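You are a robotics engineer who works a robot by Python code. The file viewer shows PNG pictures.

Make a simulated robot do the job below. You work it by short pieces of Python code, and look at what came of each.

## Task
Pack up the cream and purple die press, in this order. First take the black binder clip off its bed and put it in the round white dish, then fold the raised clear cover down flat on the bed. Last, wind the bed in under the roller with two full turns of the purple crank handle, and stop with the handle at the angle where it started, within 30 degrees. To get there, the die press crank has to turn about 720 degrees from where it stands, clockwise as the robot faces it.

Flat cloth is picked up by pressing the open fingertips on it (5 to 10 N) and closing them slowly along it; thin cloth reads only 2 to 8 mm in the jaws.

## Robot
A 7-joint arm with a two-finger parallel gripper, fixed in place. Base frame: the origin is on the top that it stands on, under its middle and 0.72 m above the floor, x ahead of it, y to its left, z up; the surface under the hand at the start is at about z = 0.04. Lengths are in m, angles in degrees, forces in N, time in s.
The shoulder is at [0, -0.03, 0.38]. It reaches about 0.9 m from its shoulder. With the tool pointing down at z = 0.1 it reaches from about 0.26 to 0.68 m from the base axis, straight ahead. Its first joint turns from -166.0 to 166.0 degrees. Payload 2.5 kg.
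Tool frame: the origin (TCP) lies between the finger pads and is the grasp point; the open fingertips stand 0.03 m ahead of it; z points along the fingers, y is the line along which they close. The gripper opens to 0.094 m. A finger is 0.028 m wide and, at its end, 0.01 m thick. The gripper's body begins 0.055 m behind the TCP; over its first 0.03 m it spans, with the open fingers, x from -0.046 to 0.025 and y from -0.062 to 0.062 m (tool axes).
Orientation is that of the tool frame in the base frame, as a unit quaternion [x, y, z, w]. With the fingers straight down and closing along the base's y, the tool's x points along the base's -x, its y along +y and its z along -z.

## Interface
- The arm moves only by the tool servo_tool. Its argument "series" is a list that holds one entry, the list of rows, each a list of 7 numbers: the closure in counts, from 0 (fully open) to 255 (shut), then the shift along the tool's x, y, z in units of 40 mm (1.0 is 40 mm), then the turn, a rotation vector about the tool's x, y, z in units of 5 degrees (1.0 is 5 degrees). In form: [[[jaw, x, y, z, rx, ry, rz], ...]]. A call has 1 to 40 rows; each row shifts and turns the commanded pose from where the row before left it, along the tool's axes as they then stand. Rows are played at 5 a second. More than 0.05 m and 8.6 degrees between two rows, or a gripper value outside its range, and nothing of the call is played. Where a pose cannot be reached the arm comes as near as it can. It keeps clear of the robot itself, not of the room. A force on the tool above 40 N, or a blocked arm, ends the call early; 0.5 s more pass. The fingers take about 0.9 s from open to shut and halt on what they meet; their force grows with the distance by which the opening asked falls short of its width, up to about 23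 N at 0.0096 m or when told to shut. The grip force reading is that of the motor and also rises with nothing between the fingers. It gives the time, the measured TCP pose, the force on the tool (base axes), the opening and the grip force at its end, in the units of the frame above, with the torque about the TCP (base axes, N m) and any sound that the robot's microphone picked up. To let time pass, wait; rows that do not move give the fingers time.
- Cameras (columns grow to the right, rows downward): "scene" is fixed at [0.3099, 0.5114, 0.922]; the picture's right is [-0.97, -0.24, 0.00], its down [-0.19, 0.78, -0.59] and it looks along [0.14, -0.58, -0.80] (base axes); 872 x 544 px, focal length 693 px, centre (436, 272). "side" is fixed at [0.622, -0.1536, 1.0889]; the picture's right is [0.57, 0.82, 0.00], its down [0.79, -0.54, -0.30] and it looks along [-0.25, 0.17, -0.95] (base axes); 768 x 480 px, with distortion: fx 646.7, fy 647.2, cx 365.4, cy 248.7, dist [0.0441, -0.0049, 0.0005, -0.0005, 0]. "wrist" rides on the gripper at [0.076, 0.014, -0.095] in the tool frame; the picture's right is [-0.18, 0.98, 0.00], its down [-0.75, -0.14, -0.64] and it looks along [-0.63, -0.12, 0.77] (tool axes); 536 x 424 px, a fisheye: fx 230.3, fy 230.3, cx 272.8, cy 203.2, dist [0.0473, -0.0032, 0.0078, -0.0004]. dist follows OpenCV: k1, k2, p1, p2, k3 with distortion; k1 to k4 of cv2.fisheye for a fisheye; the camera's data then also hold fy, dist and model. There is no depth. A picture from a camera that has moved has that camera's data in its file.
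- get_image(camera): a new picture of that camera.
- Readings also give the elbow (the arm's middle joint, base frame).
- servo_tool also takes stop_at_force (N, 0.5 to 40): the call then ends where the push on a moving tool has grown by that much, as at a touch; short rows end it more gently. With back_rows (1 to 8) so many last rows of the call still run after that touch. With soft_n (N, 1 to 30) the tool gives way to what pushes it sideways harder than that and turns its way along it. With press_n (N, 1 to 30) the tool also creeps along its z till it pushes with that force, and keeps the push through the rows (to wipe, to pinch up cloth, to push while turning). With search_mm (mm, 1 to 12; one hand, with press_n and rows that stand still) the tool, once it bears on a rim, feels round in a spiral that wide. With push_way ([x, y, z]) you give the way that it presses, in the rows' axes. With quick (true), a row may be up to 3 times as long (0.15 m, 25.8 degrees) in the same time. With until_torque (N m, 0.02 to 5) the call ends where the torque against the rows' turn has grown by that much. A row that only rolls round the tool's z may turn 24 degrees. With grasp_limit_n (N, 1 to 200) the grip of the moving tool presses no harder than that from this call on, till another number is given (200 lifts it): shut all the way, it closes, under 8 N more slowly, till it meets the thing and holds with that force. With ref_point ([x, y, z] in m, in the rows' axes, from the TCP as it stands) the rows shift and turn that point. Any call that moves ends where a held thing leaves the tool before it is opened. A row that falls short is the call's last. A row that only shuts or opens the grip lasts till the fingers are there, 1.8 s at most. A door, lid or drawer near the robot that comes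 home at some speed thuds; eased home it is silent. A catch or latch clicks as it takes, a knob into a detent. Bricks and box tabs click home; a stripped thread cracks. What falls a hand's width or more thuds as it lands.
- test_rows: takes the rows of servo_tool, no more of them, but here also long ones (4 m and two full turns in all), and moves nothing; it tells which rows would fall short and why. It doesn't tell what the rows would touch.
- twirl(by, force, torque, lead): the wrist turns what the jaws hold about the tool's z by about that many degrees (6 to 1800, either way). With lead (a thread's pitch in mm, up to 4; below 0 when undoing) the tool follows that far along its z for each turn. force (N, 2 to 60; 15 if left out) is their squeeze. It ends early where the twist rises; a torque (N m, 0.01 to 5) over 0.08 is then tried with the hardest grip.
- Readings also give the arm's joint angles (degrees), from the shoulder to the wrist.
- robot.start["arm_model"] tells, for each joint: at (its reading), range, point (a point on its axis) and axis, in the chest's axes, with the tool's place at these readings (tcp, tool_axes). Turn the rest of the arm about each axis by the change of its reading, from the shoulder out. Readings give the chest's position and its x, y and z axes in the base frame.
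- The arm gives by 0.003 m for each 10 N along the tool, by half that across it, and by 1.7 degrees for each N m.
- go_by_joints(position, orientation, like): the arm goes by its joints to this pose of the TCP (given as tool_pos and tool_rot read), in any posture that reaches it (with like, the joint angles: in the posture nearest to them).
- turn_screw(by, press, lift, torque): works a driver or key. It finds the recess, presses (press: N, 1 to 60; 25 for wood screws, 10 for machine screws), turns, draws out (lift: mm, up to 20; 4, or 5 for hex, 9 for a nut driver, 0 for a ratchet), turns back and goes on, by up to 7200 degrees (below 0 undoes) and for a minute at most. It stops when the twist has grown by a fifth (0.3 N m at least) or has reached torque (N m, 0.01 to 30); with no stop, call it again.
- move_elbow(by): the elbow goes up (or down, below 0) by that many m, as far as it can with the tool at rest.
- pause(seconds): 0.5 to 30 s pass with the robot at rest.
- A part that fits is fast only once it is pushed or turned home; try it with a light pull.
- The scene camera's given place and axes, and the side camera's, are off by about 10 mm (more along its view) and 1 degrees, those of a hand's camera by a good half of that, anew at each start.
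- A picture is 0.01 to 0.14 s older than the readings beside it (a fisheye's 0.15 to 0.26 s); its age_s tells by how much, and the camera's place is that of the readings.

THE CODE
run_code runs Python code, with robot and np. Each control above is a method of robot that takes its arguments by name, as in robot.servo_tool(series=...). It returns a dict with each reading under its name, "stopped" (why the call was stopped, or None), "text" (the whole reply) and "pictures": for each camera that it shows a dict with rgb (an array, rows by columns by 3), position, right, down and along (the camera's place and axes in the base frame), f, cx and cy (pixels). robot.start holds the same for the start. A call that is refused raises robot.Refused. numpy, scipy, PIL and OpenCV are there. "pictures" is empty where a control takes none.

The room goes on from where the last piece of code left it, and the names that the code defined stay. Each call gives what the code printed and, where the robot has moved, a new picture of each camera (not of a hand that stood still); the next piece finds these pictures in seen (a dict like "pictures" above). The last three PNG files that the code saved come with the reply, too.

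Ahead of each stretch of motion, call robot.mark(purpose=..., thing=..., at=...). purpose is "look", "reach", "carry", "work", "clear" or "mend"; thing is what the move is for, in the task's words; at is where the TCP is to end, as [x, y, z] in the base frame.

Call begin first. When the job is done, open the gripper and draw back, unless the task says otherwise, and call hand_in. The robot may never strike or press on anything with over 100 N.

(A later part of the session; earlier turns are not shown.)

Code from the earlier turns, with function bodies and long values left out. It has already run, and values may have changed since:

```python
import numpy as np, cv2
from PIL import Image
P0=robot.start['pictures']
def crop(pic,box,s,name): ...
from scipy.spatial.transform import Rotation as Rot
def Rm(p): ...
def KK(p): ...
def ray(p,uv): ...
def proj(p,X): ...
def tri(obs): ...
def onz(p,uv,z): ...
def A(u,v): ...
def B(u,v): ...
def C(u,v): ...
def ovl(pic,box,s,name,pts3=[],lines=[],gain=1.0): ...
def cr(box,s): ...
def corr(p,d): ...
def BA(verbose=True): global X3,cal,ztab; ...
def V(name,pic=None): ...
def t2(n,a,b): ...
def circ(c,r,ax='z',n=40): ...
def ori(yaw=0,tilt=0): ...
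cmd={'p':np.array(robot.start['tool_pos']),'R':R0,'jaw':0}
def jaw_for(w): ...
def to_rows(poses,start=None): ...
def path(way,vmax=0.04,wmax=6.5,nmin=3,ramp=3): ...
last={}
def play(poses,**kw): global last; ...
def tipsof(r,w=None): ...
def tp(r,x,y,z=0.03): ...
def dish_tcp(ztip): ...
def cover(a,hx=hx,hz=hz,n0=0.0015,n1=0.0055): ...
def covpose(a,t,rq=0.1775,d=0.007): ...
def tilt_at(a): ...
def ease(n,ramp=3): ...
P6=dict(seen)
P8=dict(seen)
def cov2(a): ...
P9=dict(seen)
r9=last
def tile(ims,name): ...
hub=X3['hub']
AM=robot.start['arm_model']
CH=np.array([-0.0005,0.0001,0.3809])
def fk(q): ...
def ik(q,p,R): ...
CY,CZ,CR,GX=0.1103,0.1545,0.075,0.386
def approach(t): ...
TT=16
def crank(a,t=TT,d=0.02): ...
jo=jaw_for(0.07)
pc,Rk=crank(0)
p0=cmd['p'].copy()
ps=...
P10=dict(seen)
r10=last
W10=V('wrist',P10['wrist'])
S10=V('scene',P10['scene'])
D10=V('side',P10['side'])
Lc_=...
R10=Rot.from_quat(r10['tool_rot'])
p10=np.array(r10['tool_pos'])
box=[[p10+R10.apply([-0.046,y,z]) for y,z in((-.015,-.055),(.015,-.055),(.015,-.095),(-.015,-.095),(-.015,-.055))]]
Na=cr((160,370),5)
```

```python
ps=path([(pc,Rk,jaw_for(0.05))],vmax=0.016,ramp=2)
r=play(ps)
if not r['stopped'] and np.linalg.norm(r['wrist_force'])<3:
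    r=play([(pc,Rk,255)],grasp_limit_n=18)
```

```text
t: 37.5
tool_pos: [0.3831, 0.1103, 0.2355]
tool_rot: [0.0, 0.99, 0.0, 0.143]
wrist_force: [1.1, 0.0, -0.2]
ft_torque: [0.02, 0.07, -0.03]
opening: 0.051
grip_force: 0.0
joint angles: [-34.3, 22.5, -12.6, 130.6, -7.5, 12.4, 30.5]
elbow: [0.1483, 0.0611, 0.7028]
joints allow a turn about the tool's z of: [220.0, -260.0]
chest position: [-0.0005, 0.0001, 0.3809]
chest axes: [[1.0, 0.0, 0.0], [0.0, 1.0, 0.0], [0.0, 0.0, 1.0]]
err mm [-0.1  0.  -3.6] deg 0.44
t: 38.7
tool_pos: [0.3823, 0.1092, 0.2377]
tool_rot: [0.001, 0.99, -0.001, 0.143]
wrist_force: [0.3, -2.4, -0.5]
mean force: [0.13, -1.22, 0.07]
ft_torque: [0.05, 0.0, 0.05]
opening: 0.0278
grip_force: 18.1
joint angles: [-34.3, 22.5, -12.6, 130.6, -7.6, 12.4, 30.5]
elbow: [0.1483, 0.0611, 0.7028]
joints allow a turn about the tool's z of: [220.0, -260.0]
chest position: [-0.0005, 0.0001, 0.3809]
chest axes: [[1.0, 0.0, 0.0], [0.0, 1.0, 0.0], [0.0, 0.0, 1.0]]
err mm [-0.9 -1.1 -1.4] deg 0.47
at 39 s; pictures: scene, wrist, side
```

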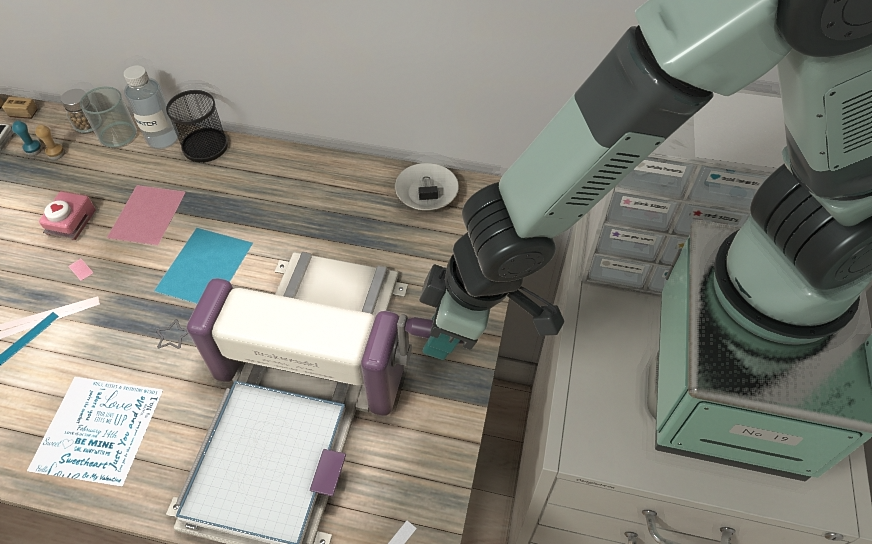

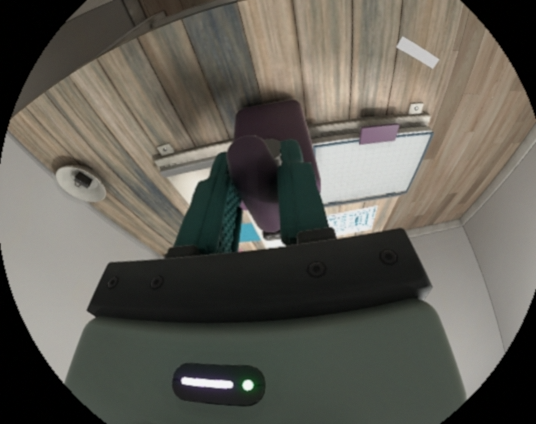

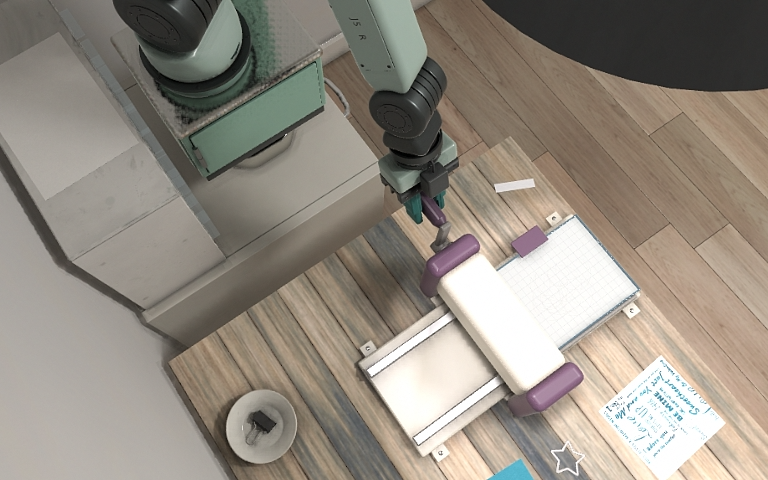

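```python
P11=dict(seen); r11=last
robot.mark(purpose='work',thing='purple crank handle, two turns clockwise',at=pc.tolist())
def turn(a0,a1,n,ramp=2,**kw):
    ps=[(*crank(a),255) for a in a0+(a1-a0)*ease(n,ramp)]
    r=play(ps,**kw)
    R=Rot.from_quat(r['tool_rot']); G=np.array(r['tool_pos'])+R.apply([0,0,0.01])
    a=np.arctan2(CY-G[1],G[2]-CZ); F=np.array(r['wrist_force'])
    print('angle',round(np.degrees(a),1),'radius',round(np.hypot(CY-G[1],G[2]-CZ),4),'Frad',round(F@[0,-np.sin(a),np.cos(a)],1),'Ftan',round(F@[0,-np.cos(a),-np.sin(a)],1))
    return r
r=turn(0,90,12)
```

```text
t: 41.6
tool_pos: [0.3818, 0.0362, 0.1637]
tool_rot: [0.002, 0.99, 0.001, 0.142]
wrist_force: [-2.4, -2.3, 3.2]
ft_torque: [0.16, 0.07, 0.04]
opening: 0.0247
grip_force: 15.7
joint angles: [-17.9, 32.4, -7.4, 135.8, -9.1, -4.1, 21.6]
elbow: [0.2171, 0.0356, 0.6701]
joints allow a turn about the tool's z of: [250.0, -270.0]
chest position: [-0.0005, 0.0001, 0.3809]
chest axes: [[1.0, 0.0, 0.0], [0.0, 1.0, 0.0], [0.0, 0.0, 1.0]]
err mm [-1.4  0.9 -0.4] deg 0.41
angle 90.3 radius 0.0741 Frad 2.3 Ftan -3.2
at 42 s; pictures: scene, wrist, side
```

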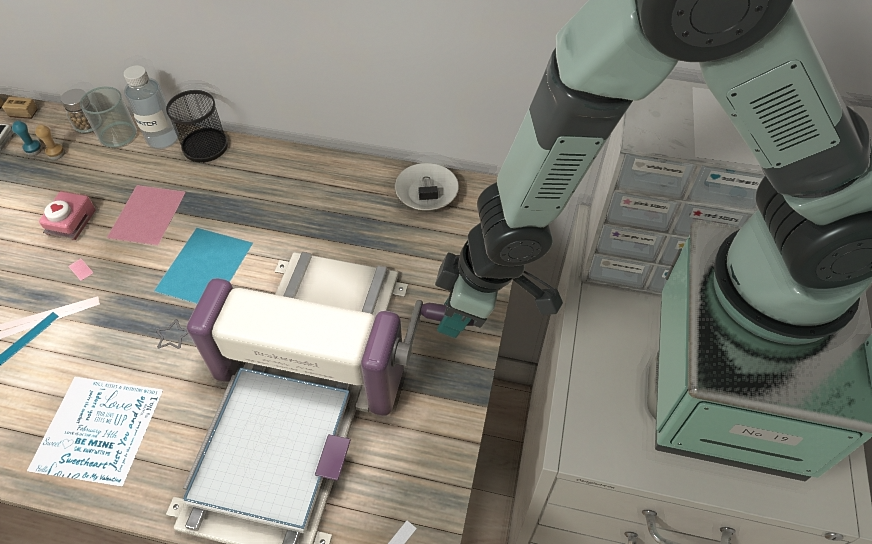

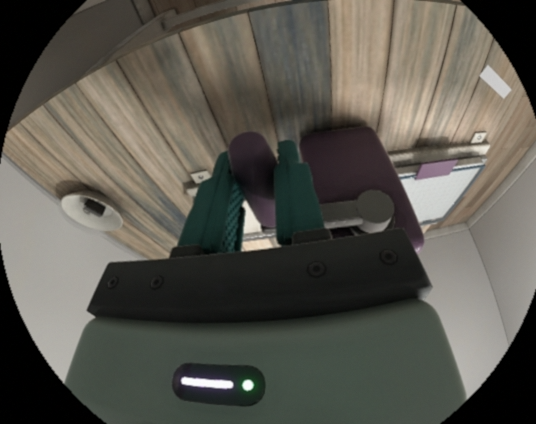

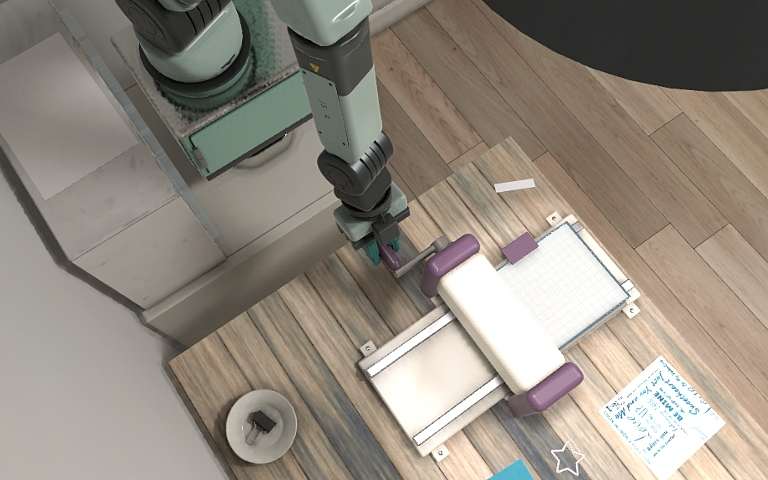

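```python
P12=dict(seen); r12=last
def hcircs(a):
    c=lambda x:[x,CY-CR*np.sin(np.radians(a)),CZ+CR*np.cos(np.radians(a))]
    return [circ(c(0.356),0.0085,'x'),circ(c(0.376),0.012,'x'),circ(c(0.42),0.0105,'x'),circ(hub,0.0145,'x')]
ims=[]
for P,a in((P11,0),(P12,90)):
    ovl(V('wrist',P['wrist']),(190,110,410,260),4,'t.png',lines=hcircs(a),gain=2.0); ims.append(np.array(Image.open('t.png')))
tile(ims,'a.png')
ovl(V('scene',P12['scene']),(380,260,500,390),8,'b.png',lines=hcircs(90),gain=1.4)
ovl(V('side',P12['side']),(340,200,470,300),8,'c.png',lines=hcircs(90),gain=1.4)
```

```text
at 42 s; pictures: a.png, b.png, c.png
```

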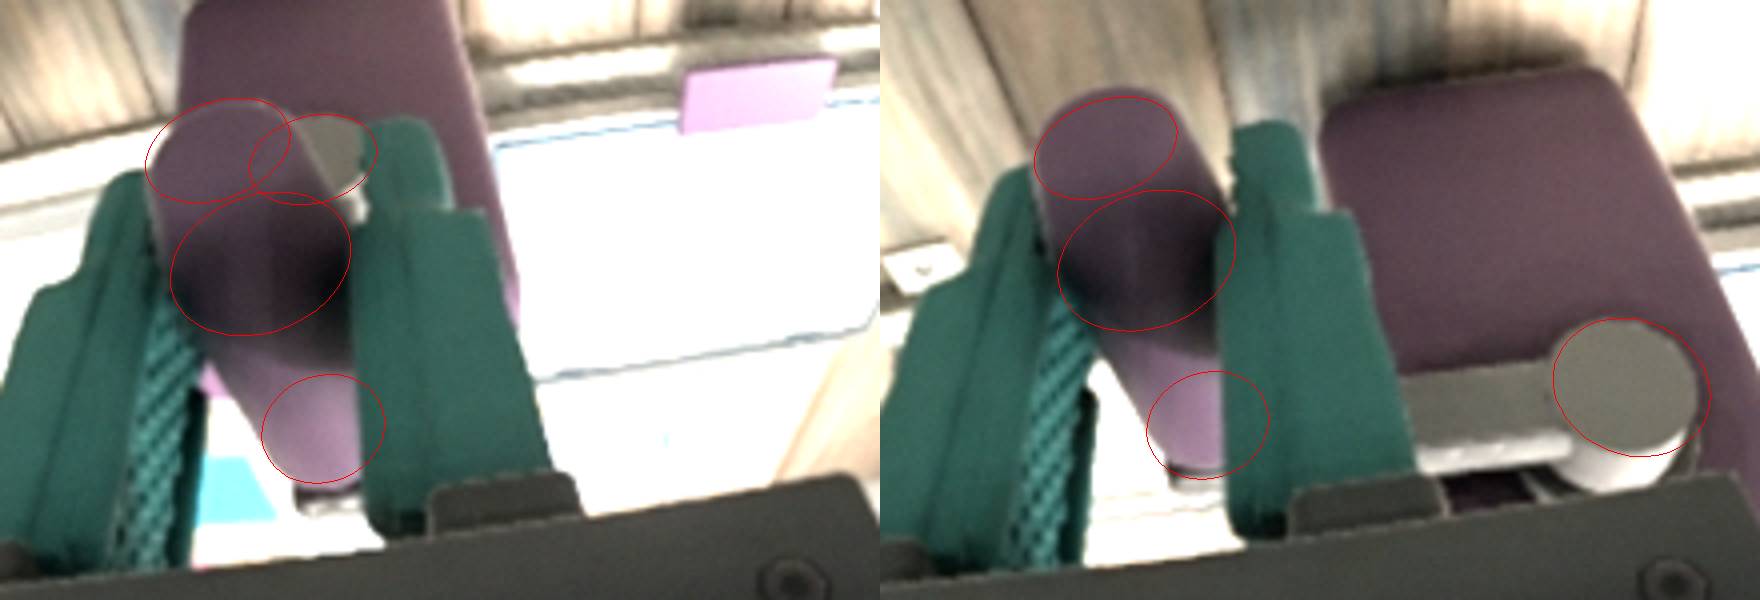

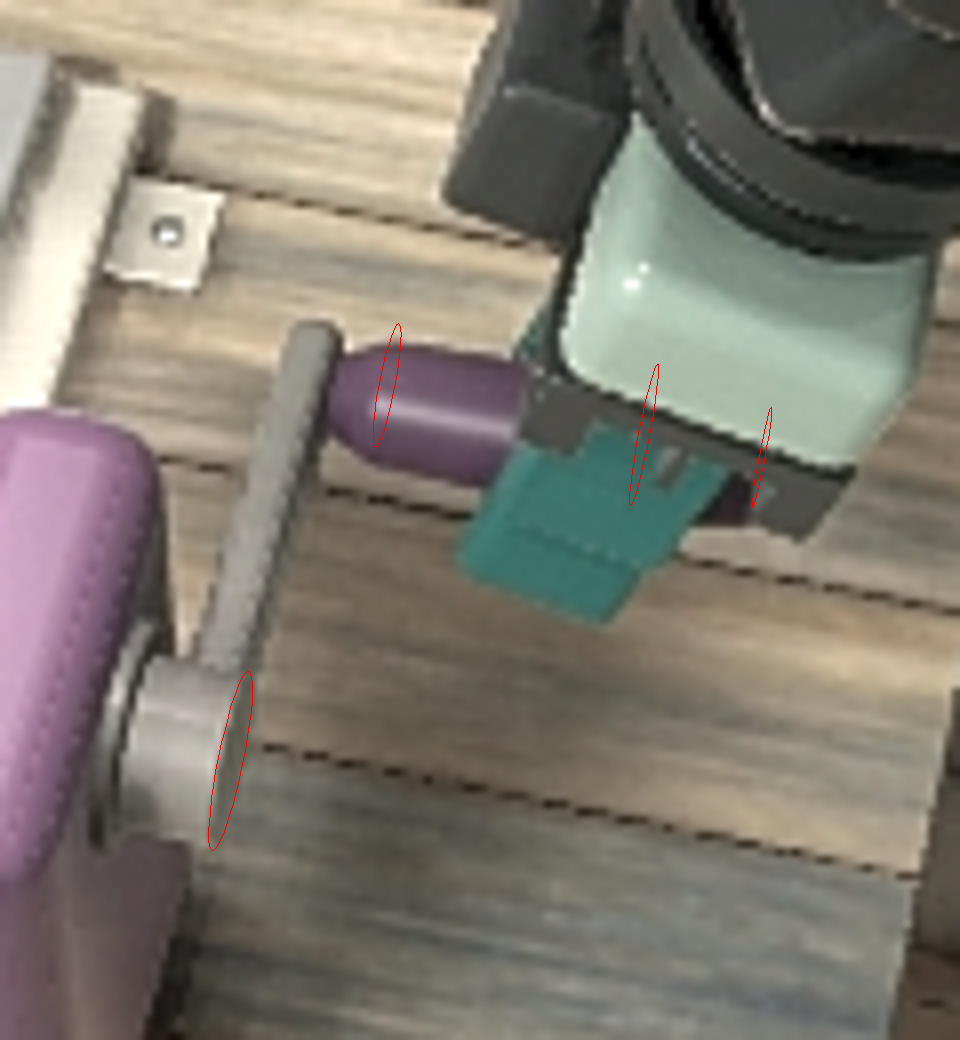

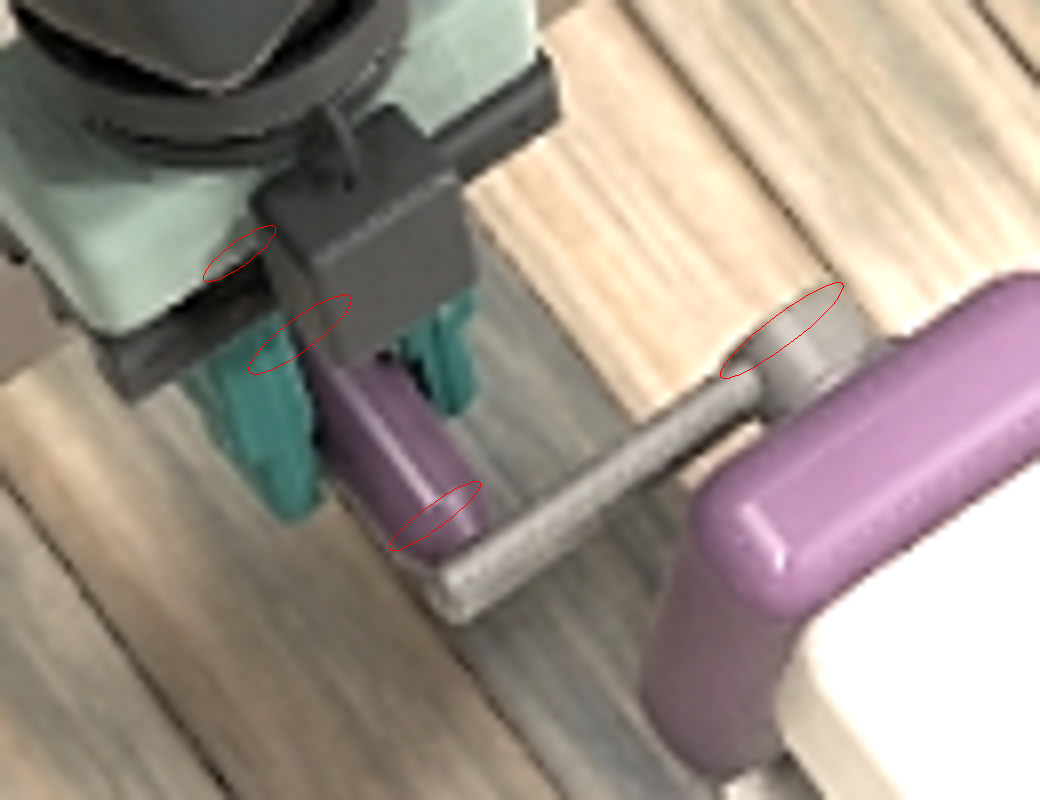

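```python
r=turn(90,290,21)
```

```text
t: 46.1
tool_pos: [0.381, 0.1823, 0.1866]
tool_rot: [0.0, 0.99, 0.002, 0.141]
wrist_force: [-2.3, 0.1, -1.1]
ft_torque: [0.19, 0.05, -0.01]
opening: 0.0244
grip_force: 15.3
joint angles: [-47.7, 33.8, -17.6, 124.8, 6.5, 9.0, 27.8]
elbow: [0.1638, 0.1346, 0.6663]
joints allow a turn about the tool's z of: [210.0, -270.0]
chest position: [-0.0005, 0.0001, 0.3809]
chest axes: [[1.0, 0.0, -0.0001], [0.0, 1.0, 0.0], [0.0001, 0.0, 1.0]]
err mm [-2.2  1.5 -3.2] deg 0.31
angle -72.7 radius 0.0755 Frad -0.2 Ftan -1.1
at 46 s; pictures: scene, wrist, side
```

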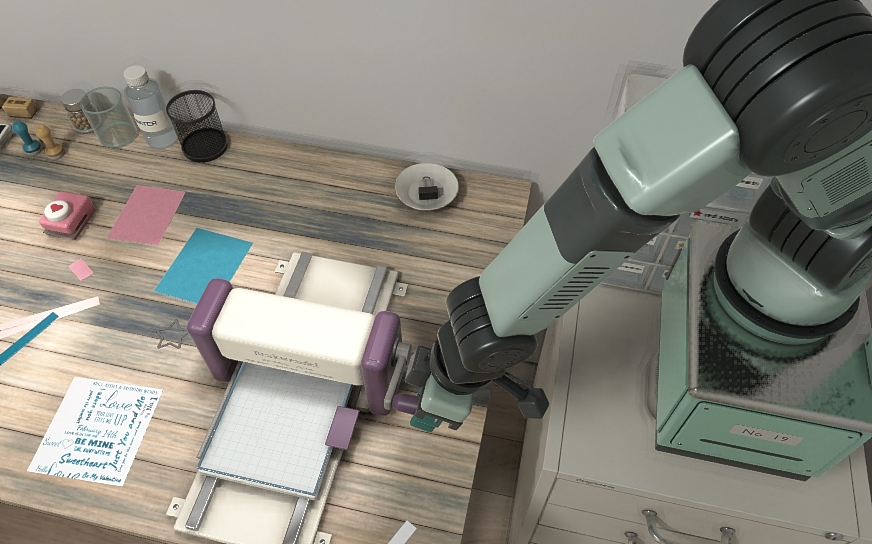

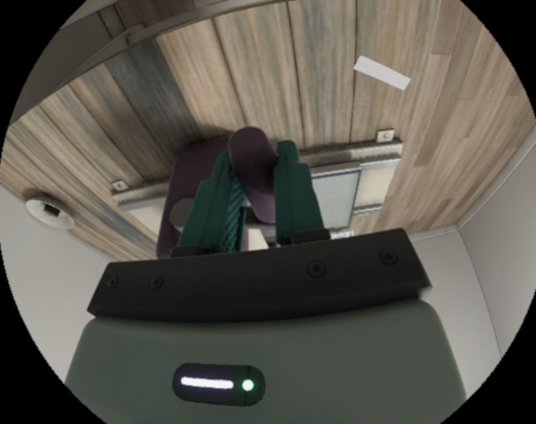

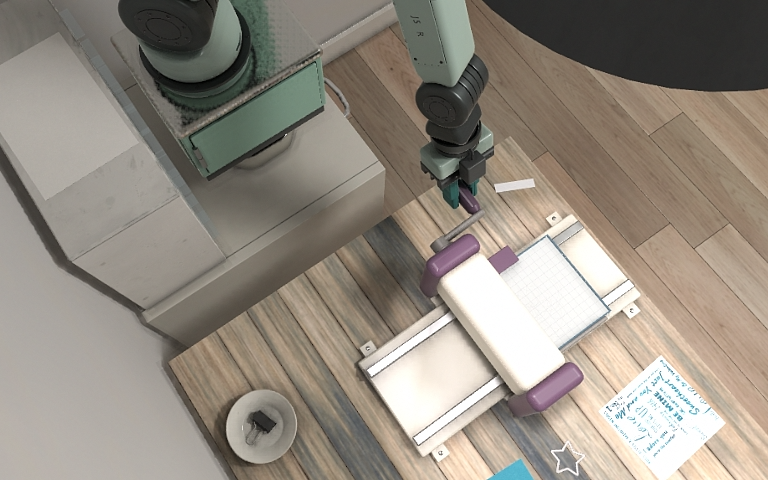

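```python
P13=dict(seen); r13=last
r=turn(290,720,40)
```

```text
t: 51.1
tool_pos: [0.3839, 0.0845, 0.0991]
tool_rot: [0.001, 0.99, 0.005, 0.141]
wrist_force: [-1.2, 1.5, 0.3]
ft_torque: [-0.04, -0.03, -0.03]
opening: 0.0246
grip_force: 16.0
joint angles: [-23.7, 44.5, -5.1, 131.1, 8.2, -11.0, 12.4]
elbow: [0.2615, 0.0816, 0.6144]
joints allow a turn about the tool's z of: [270.0, -300.0]
chest position: [-0.0005, 0.0001, 0.3809]
chest axes: [[1.0, 0.0, 0.0], [0.0, 1.0, 0.0], [0.0, 0.0, 1.0]]
stops so far: 1, the hardest at 55 N
stopped in row 23: the force on the tool passed its limit at 55 N (the readings are from after the stop); the commanded pose is now the measured one
err mm [   0.7  -25.8 -140. ] deg 0.62
angle 158.4 radius 0.0699 Frad -0.8 Ftan 1.3
at 51 s; hardest force stop 55 N; pictures: scene, wrist, side
```

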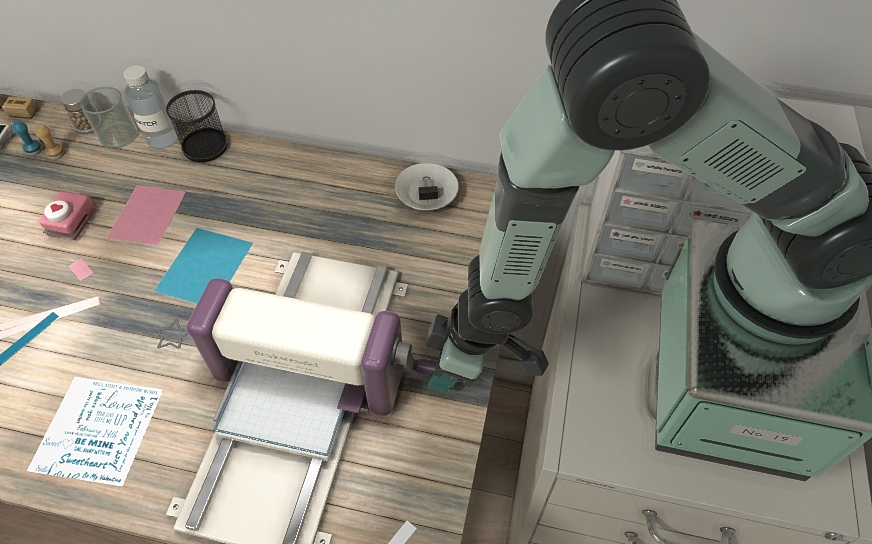

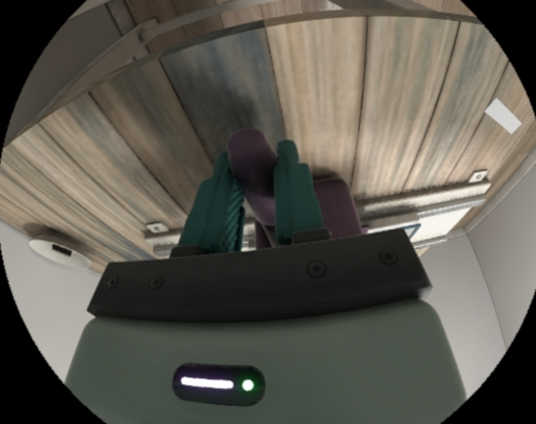

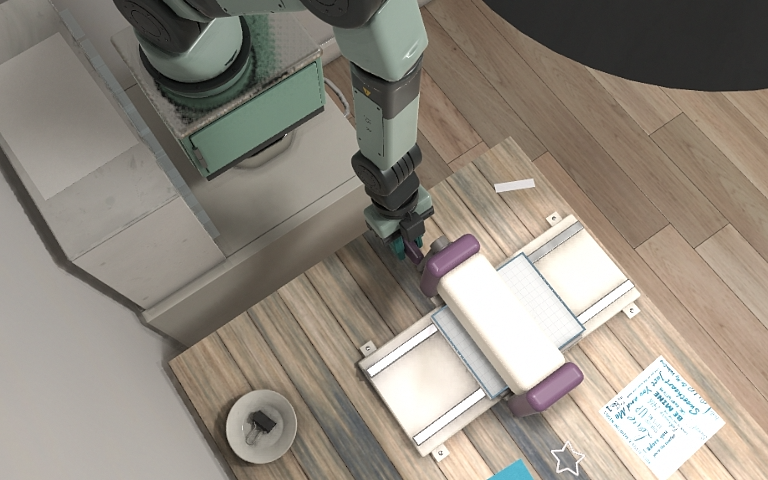

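```python
P14=dict(seen); r14=last
S14=V('scene',P14['scene']);D14=V('side',P14['side']);W14=V('wrist',P14['wrist'])
ovl(S14,(300,300,500,470),6,'a.png',gain=1.4)
ovl(W14,(140,110,470,270),4,'b.png',lines=hcircs(160),gain=2.0)
ims=[]
for P in (P6,P8,P9):
    ovl(V('wrist',P['wrist']),(80,130,200,270),5,'t.png',gain=1.5); ims.append(np.array(Image.open('t.png')))
tile(ims,'c.png')
```

```text
at 51 s; pictures: b.png, t.png, c.png
```

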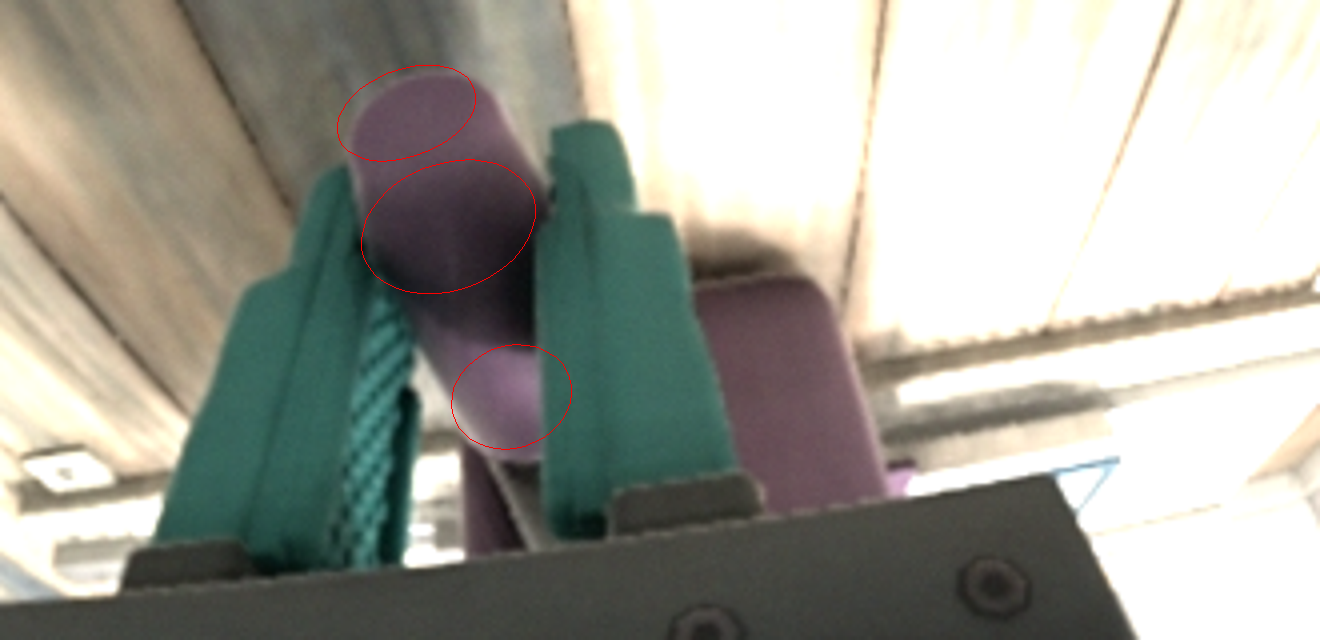

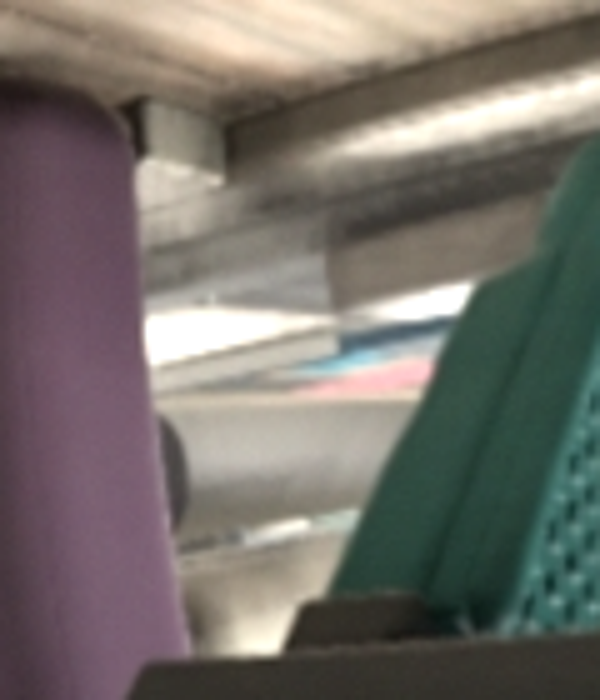

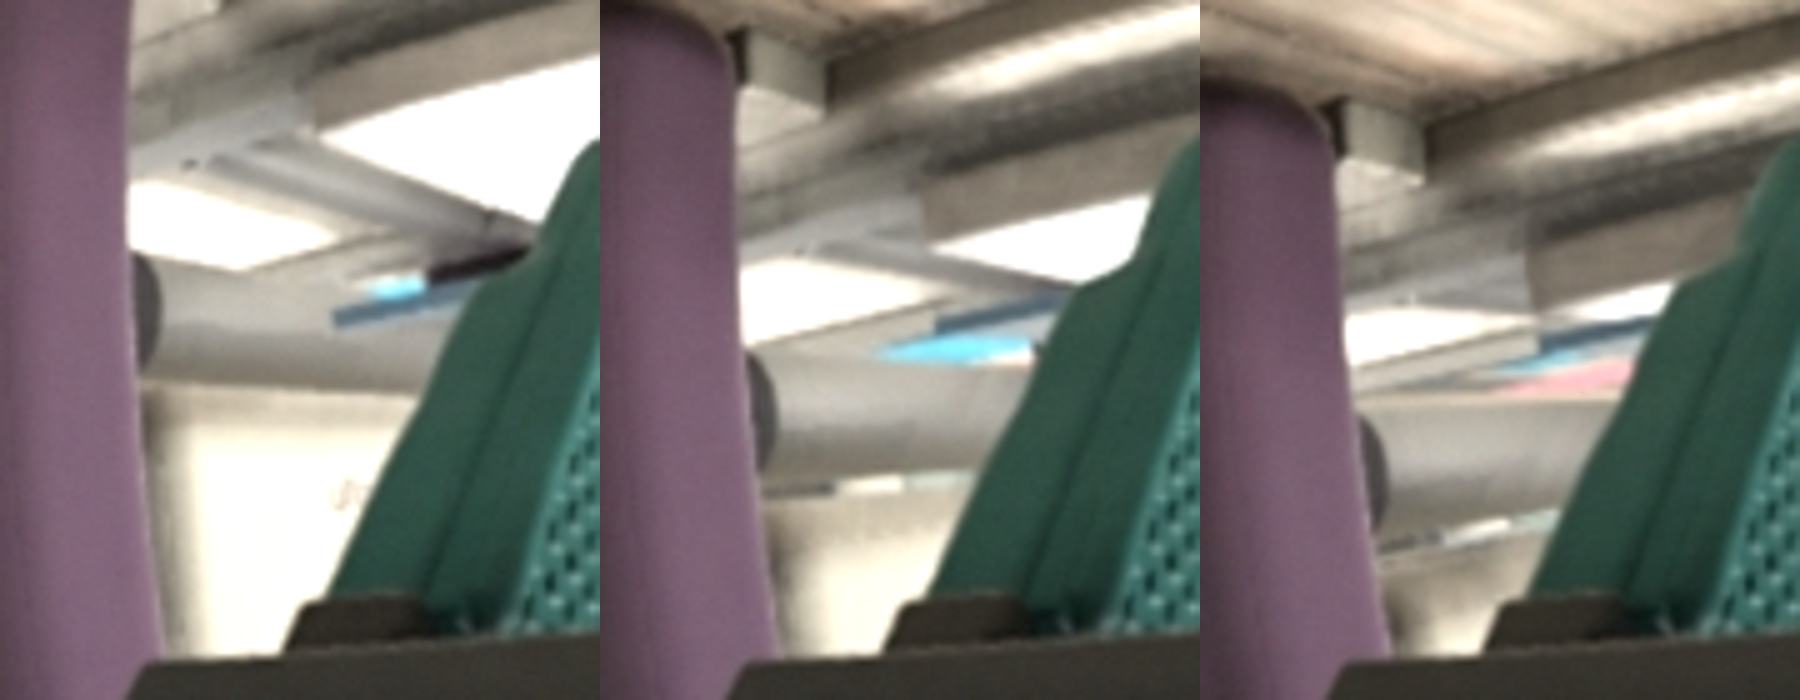

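```python
cc_=cr((80,130),5)
for P,lo,hi in((P8,(180,350),(180,490)),(P9,(200,400),(200,548))):
    Wp=V('wrist',P['wrist'])
    for uv in(lo,hi):
        o,d=ray(Wp,cc_(*uv)); print(np.round(o+d*(0.110-o[1])/d[1],4),end=' ')
    print()
ovl(S14,(300,300,500,470),6,'a.png',gain=1.4)
ovl(D14,(340,190,600,410),5,'b.png',gain=1.1)
for n,uv in dict(f_py=(328.5,458),h_py=(216,432)).items(): print(n,onz(S14,uv,0.078).round(4))
```

```text
[0.5242 0.11   0.0796] [0.5207 0.11   0.1058] 
[0.5288 0.11   0.0799] [0.5233 0.11   0.1077] 
f_py [0.504  0.2383 0.078 ]
h_py [0.6581 0.2372 0.078 ]
at 51 s; pictures: a.png, b.png
```

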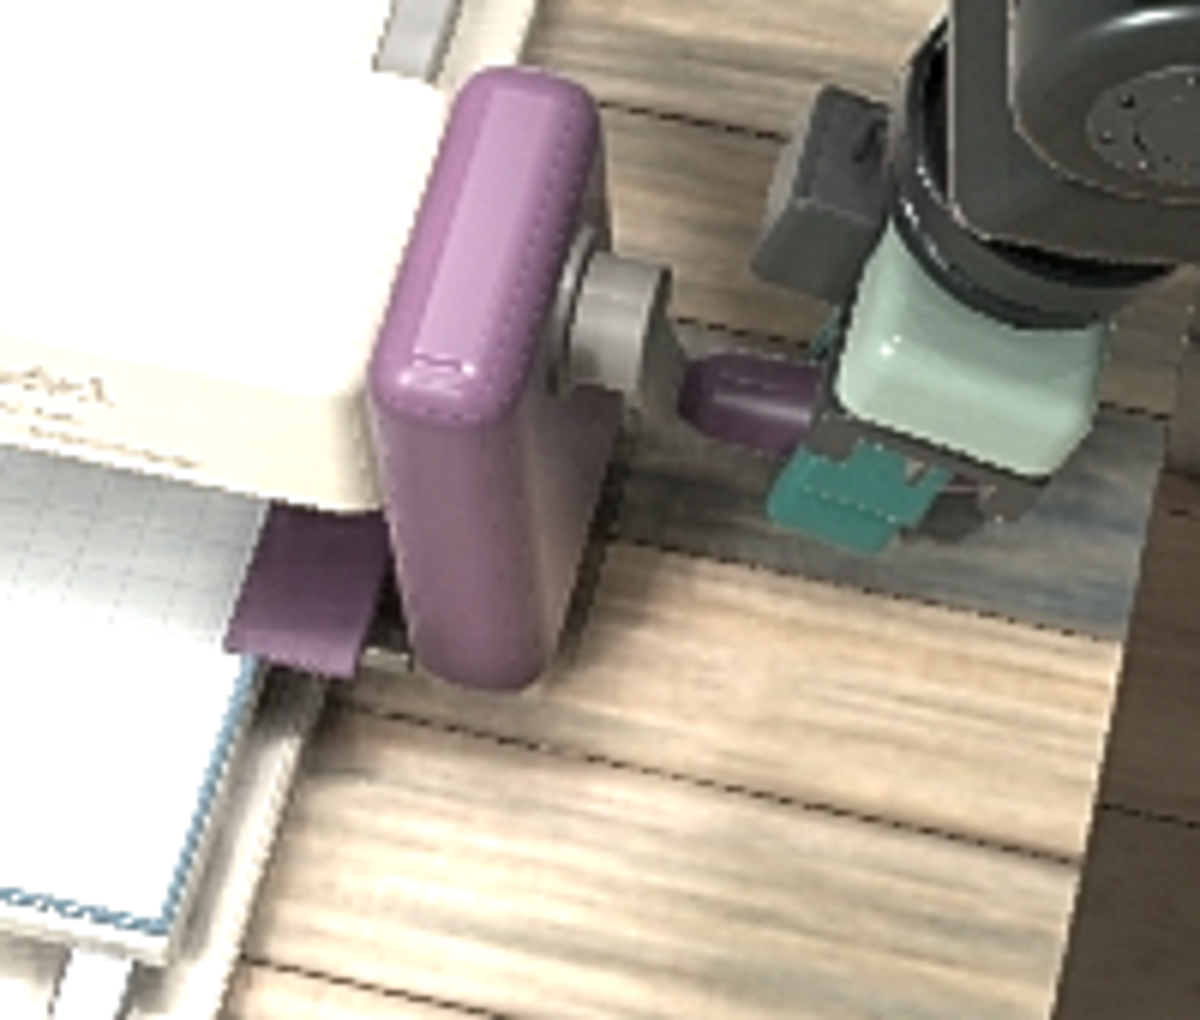

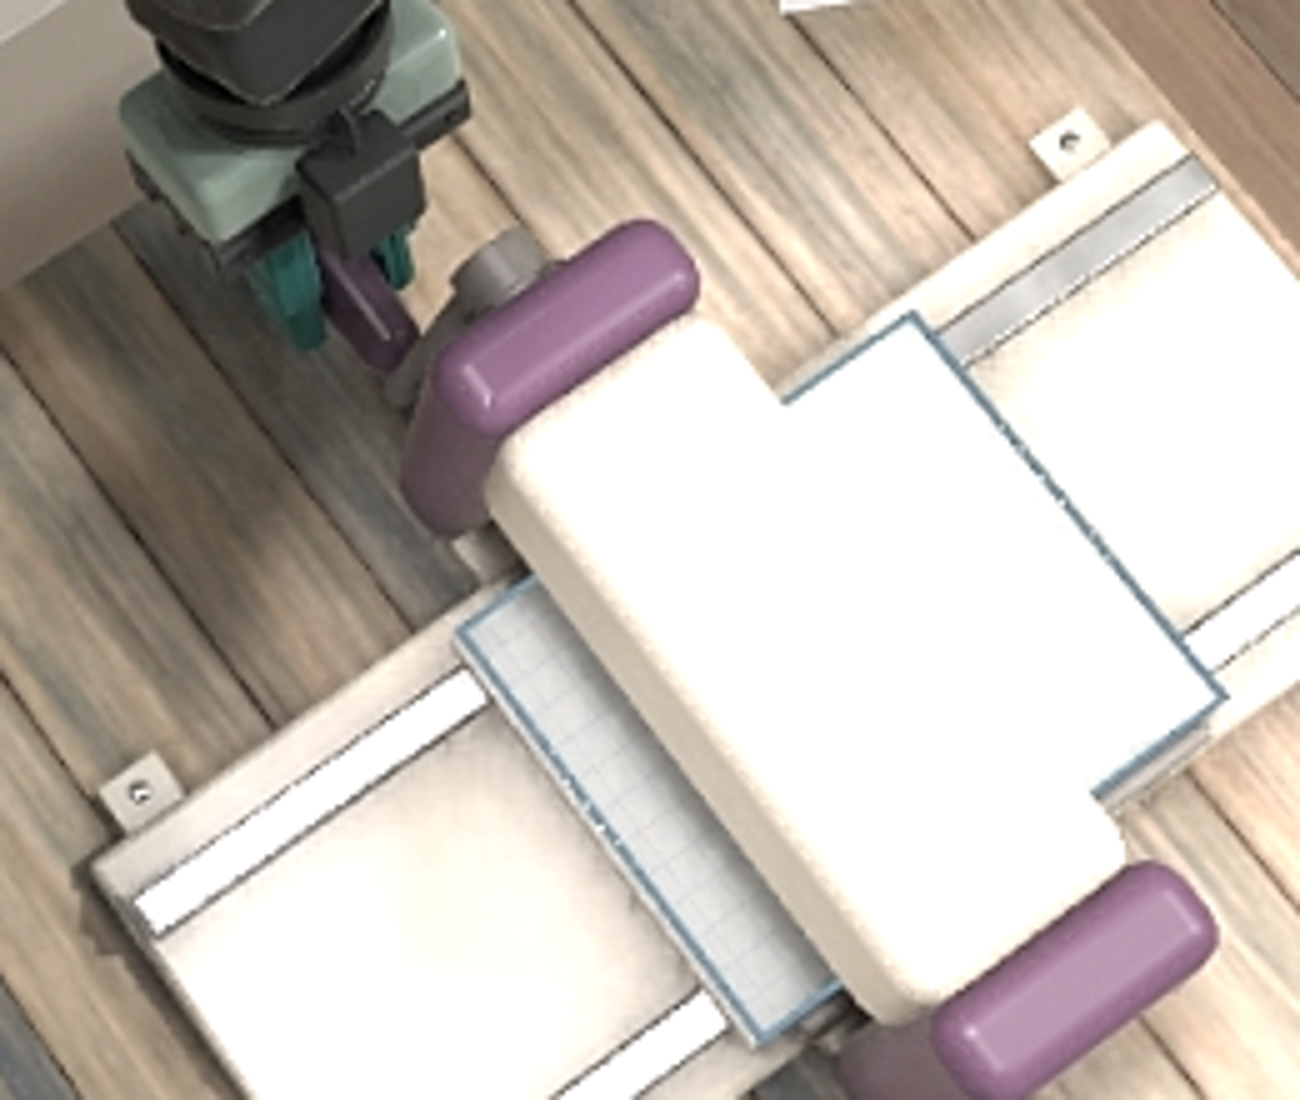

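```python
pn=np.array(r14['tool_pos']); Rn=Rot.from_quat(r14['tool_rot']); an=519.7
def cv(a): return CR*np.array([0,-np.sin(np.radians(a)),np.cos(np.radians(a))])
ctr=pn-cv(an); print(ctr)
cmd.update(p=pn,R=Rn,jaw=255)
def rep(r):
    v=np.array(r['tool_pos'])-ctr; a=np.arctan2(-v[1],v[2]); F=np.array(r.get('mean force',r['wrist_force']))
    print('angle',round(np.degrees(a)%360,1),'radius',round(np.hypot(v[1],v[2]),4),'Frad',round(F@[0,-np.sin(a),np.cos(a)],1),'Ftan',round(F@[0,-np.cos(a),-np.sin(a)],1))
ps=[(ctr+cv(a),Rn,255) for a in np.linspace(an,550,11)[1:]]
r=play(ps,stop_at_force=20); rep(r)
```

```text
[0.3839     0.11052017 0.16944167]
t: 53.5
tool_pos: [0.3836, 0.1223, 0.0962]
tool_rot: [0.0, 0.99, 0.006, 0.14]
wrist_force: [-2.0, -5.3, 4.5]
ft_torque: [0.15, 0.02, 0.05]
opening: 0.0249
grip_force: 15.2
joint angles: [-30.3, 45.5, -6.4, 128.4, 12.3, -8.7, 14.1]
elbow: [0.2489, 0.1103, 0.6088]
joints allow a turn about the tool's z of: [260.0, -310.0]
chest position: [-0.0005, 0.0001, 0.3809]
chest axes: [[1.0, 0.0, 0.0], [0.0, 1.0, 0.0], [0.0, 0.0, 1.0]]
stops so far: 1, the hardest at 55 N
err mm [-0.3 -1.2  0.6] deg 0.2
angle 189.1 radius 0.0742 Frad -5.3 Ftan -4.5
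at 54 s; pictures: scene, wrist, side
```

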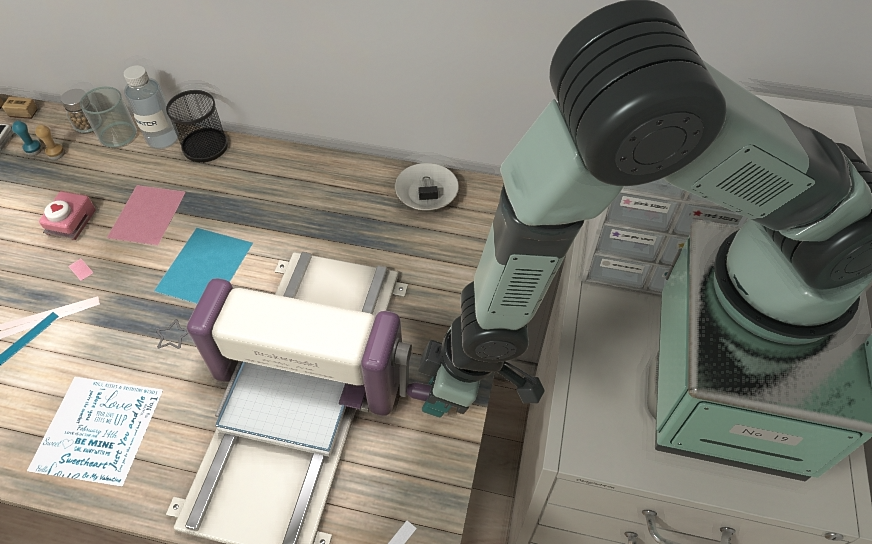

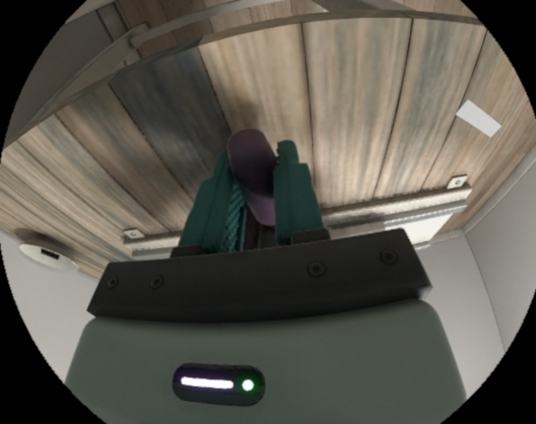

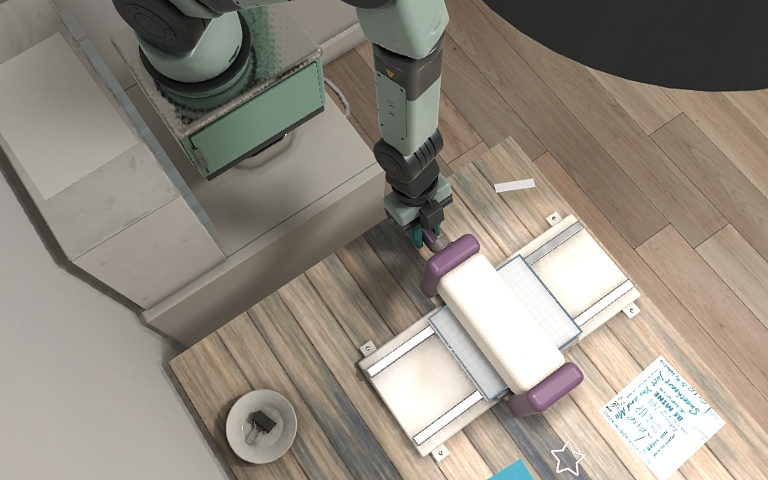

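```python
CR=0.0745
ps=[(ctr+cv(a),Rn,255) for a in np.linspace(550,720,35)[1:]]
r=play(ps,stop_at_force=25); rep(r)
```

```text
t: 62.9
tool_pos: [0.3844, 0.1131, 0.2455]
tool_rot: [0.003, 0.99, 0.012, 0.142]
wrist_force: [-2.3, 4.8, 4.9]
ft_torque: [0.33, 0.08, -0.06]
opening: 0.0246
grip_force: 16.1
joint angles: [-42.3, 22.2, -22.1, 130.2, 13.2, 13.8, 10.7]
elbow: [0.1365, 0.0724, 0.706]
joints allow a turn about the tool's z of: [220.0, -260.0]
chest position: [-0.0005, 0.0001, 0.3809]
chest axes: [[1.0, 0.0, 0.0001], [0.0, 1.0, 0.0], [-0.0001, 0.0, 1.0]]
stops so far: 1, the hardest at 55 N
err mm [0.5 2.6 1.6] deg 0.84
angle 358.1 radius 0.0761 Frad 5.1 Ftan -4.6
at 63 s; pictures: scene, wrist, side
```

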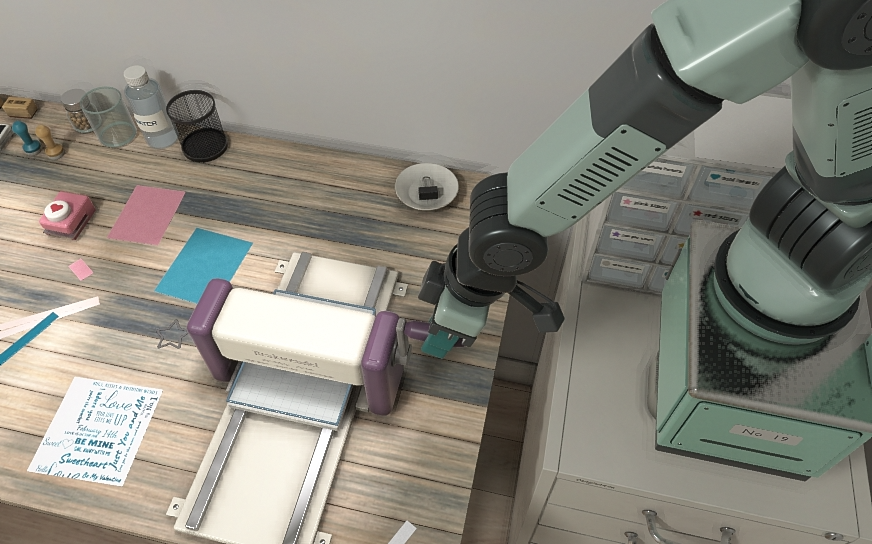

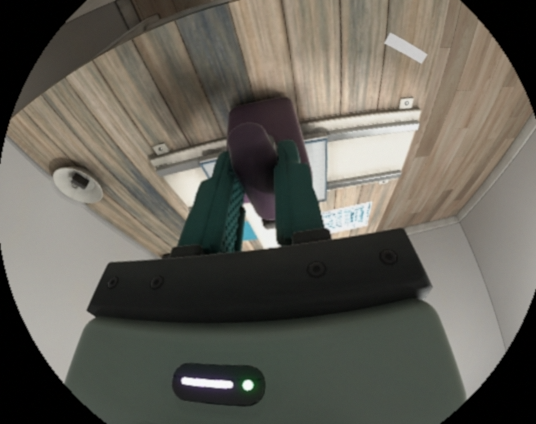

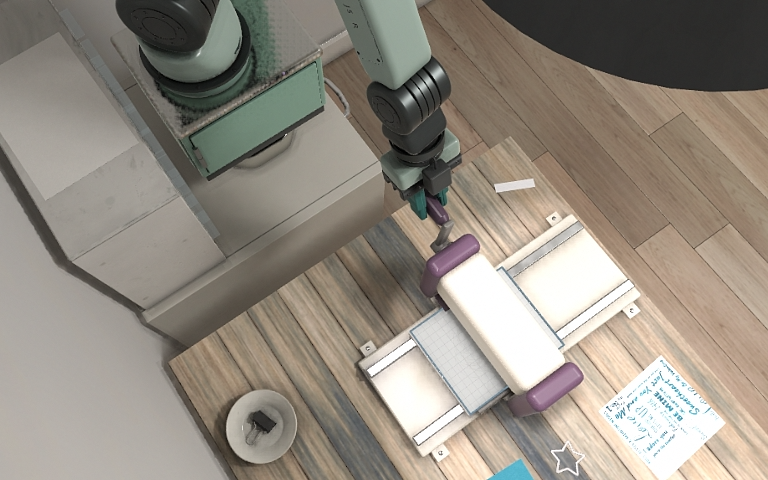

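```python
p0=cmd['p'].copy(); pe=p0-Rn.apply([0,0,0.11])
robot.mark(purpose='clear',thing='purple crank handle',at=pe.tolist())
r=play([(p0,Rn,jaw_for(0.055))])
r=play(path([(pe,Rn,0)],vmax=0.03,ramp=2))
```

```text
t: 64.1
tool_pos: [0.3846, 0.113, 0.2456]
tool_rot: [0.003, 0.99, 0.012, 0.142]
wrist_force: [-0.3, 0.3, 0.0]
mean force: [-0.48, -0.17, -0.55]
ft_torque: [0.04, -0.01, -0.01]
opening: 0.0544
grip_force: 0.1
joint angles: [-42.1, 22.1, -21.9, 130.2, 13.3, 13.8, 10.6]
elbow: [0.1365, 0.0724, 0.706]
joints allow a turn about the tool's z of: [210.0, -260.0]
chest position: [-0.0005, 0.0001, 0.3809]
chest axes: [[1.0, 0.0, 0.0], [0.0, 1.0, 0.0], [0.0, 0.0, 1.0]]
stops so far: 1, the hardest at 55 N
err mm [0.7 2.5 1.7] deg 0.84
t: 65.8
tool_pos: [0.351, 0.1098, 0.3471]
tool_rot: [0.001, 0.99, 0.006, 0.141]
wrist_force: [-0.1, 0.7, -0.3]
ft_torque: [0.0, 0.0, -0.02]
opening: 0.094
grip_force: 0.1
joint angles: [-59.5, 5.3, -36.3, 129.3, -5.3, 31.3, 28.0]
elbow: [0.0516, 0.0138, 0.7387]
joints allow a turn about the tool's z of: [30.0, -200.0]
chest position: [-0.0005, 0.0001, 0.3809]
chest axes: [[1.0, 0.0, 0.0], [0.0, 1.0, 0.0], [0.0, 0.0, 1.0]]
stops so far: 1, the hardest at 55 N
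err mm [-2.2  0.3 -2.5] deg 0.11
at 66 s; pictures: scene, wrist, side
```

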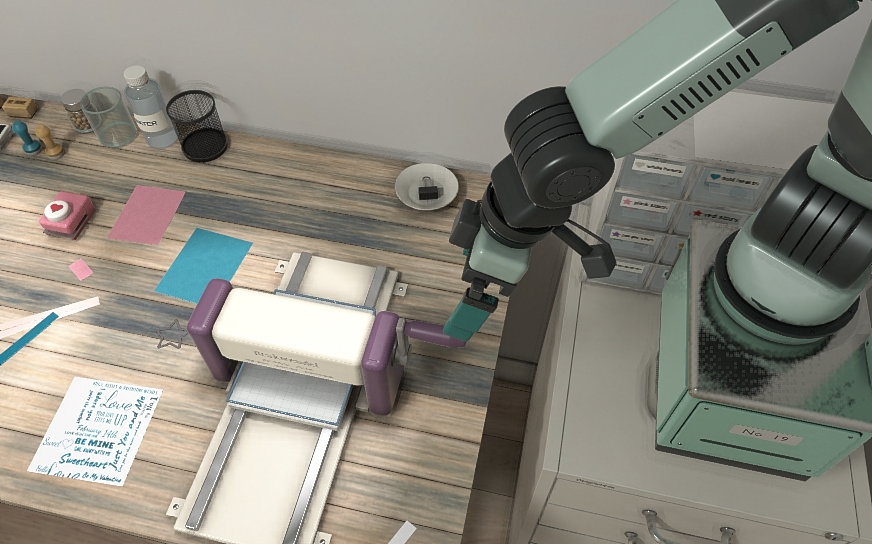

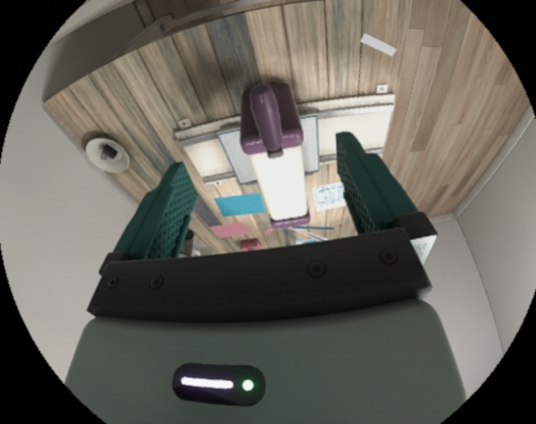

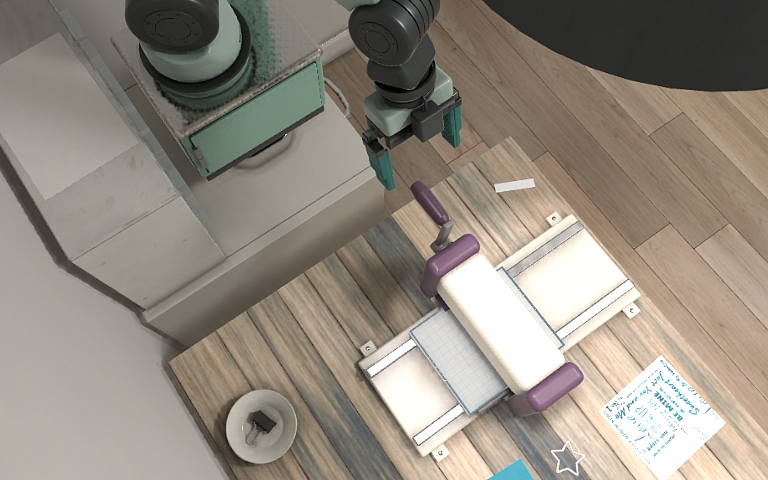

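```python
PE=dict(seen)
def hc(pic):
    a=pic['rgb'][175:228,400:452].astype(int); m=(a[...,0]>a[...,1]+10)&(a[...,2]>a[...,1]+8)
    v,u=np.nonzero(m); return (u.mean()+400,v.mean()+175)
Dn=V('side')
h0=onz(Dn,hc(P0['side']),0.2295);h1=onz(Dn,hc(PE['side']),0.2295); print(h0.round(4),h1.round(4),'deg short',np.degrees(np.arcsin((h1[1]-h0[1])/0.075)).round(1))
print('bed end',onz(V('scene'),(336,424.5),0.078).round(4))
tile([np.array(Image.fromarray(P['side']['rgb']).crop((210,150,660,480)).resize((900,660),Image.BICUBIC)) for P in(P0,PE)],'a.png')
crop(PE['scene'],(180,150,490,460),4,'b.png')
```

```text
[0.3911 0.1125 0.2295] [0.3917 0.1167 0.2295] deg short 3.3
bed end [0.5083 0.1926 0.078 ]
at 66 s; pictures: a.png, b.png
```

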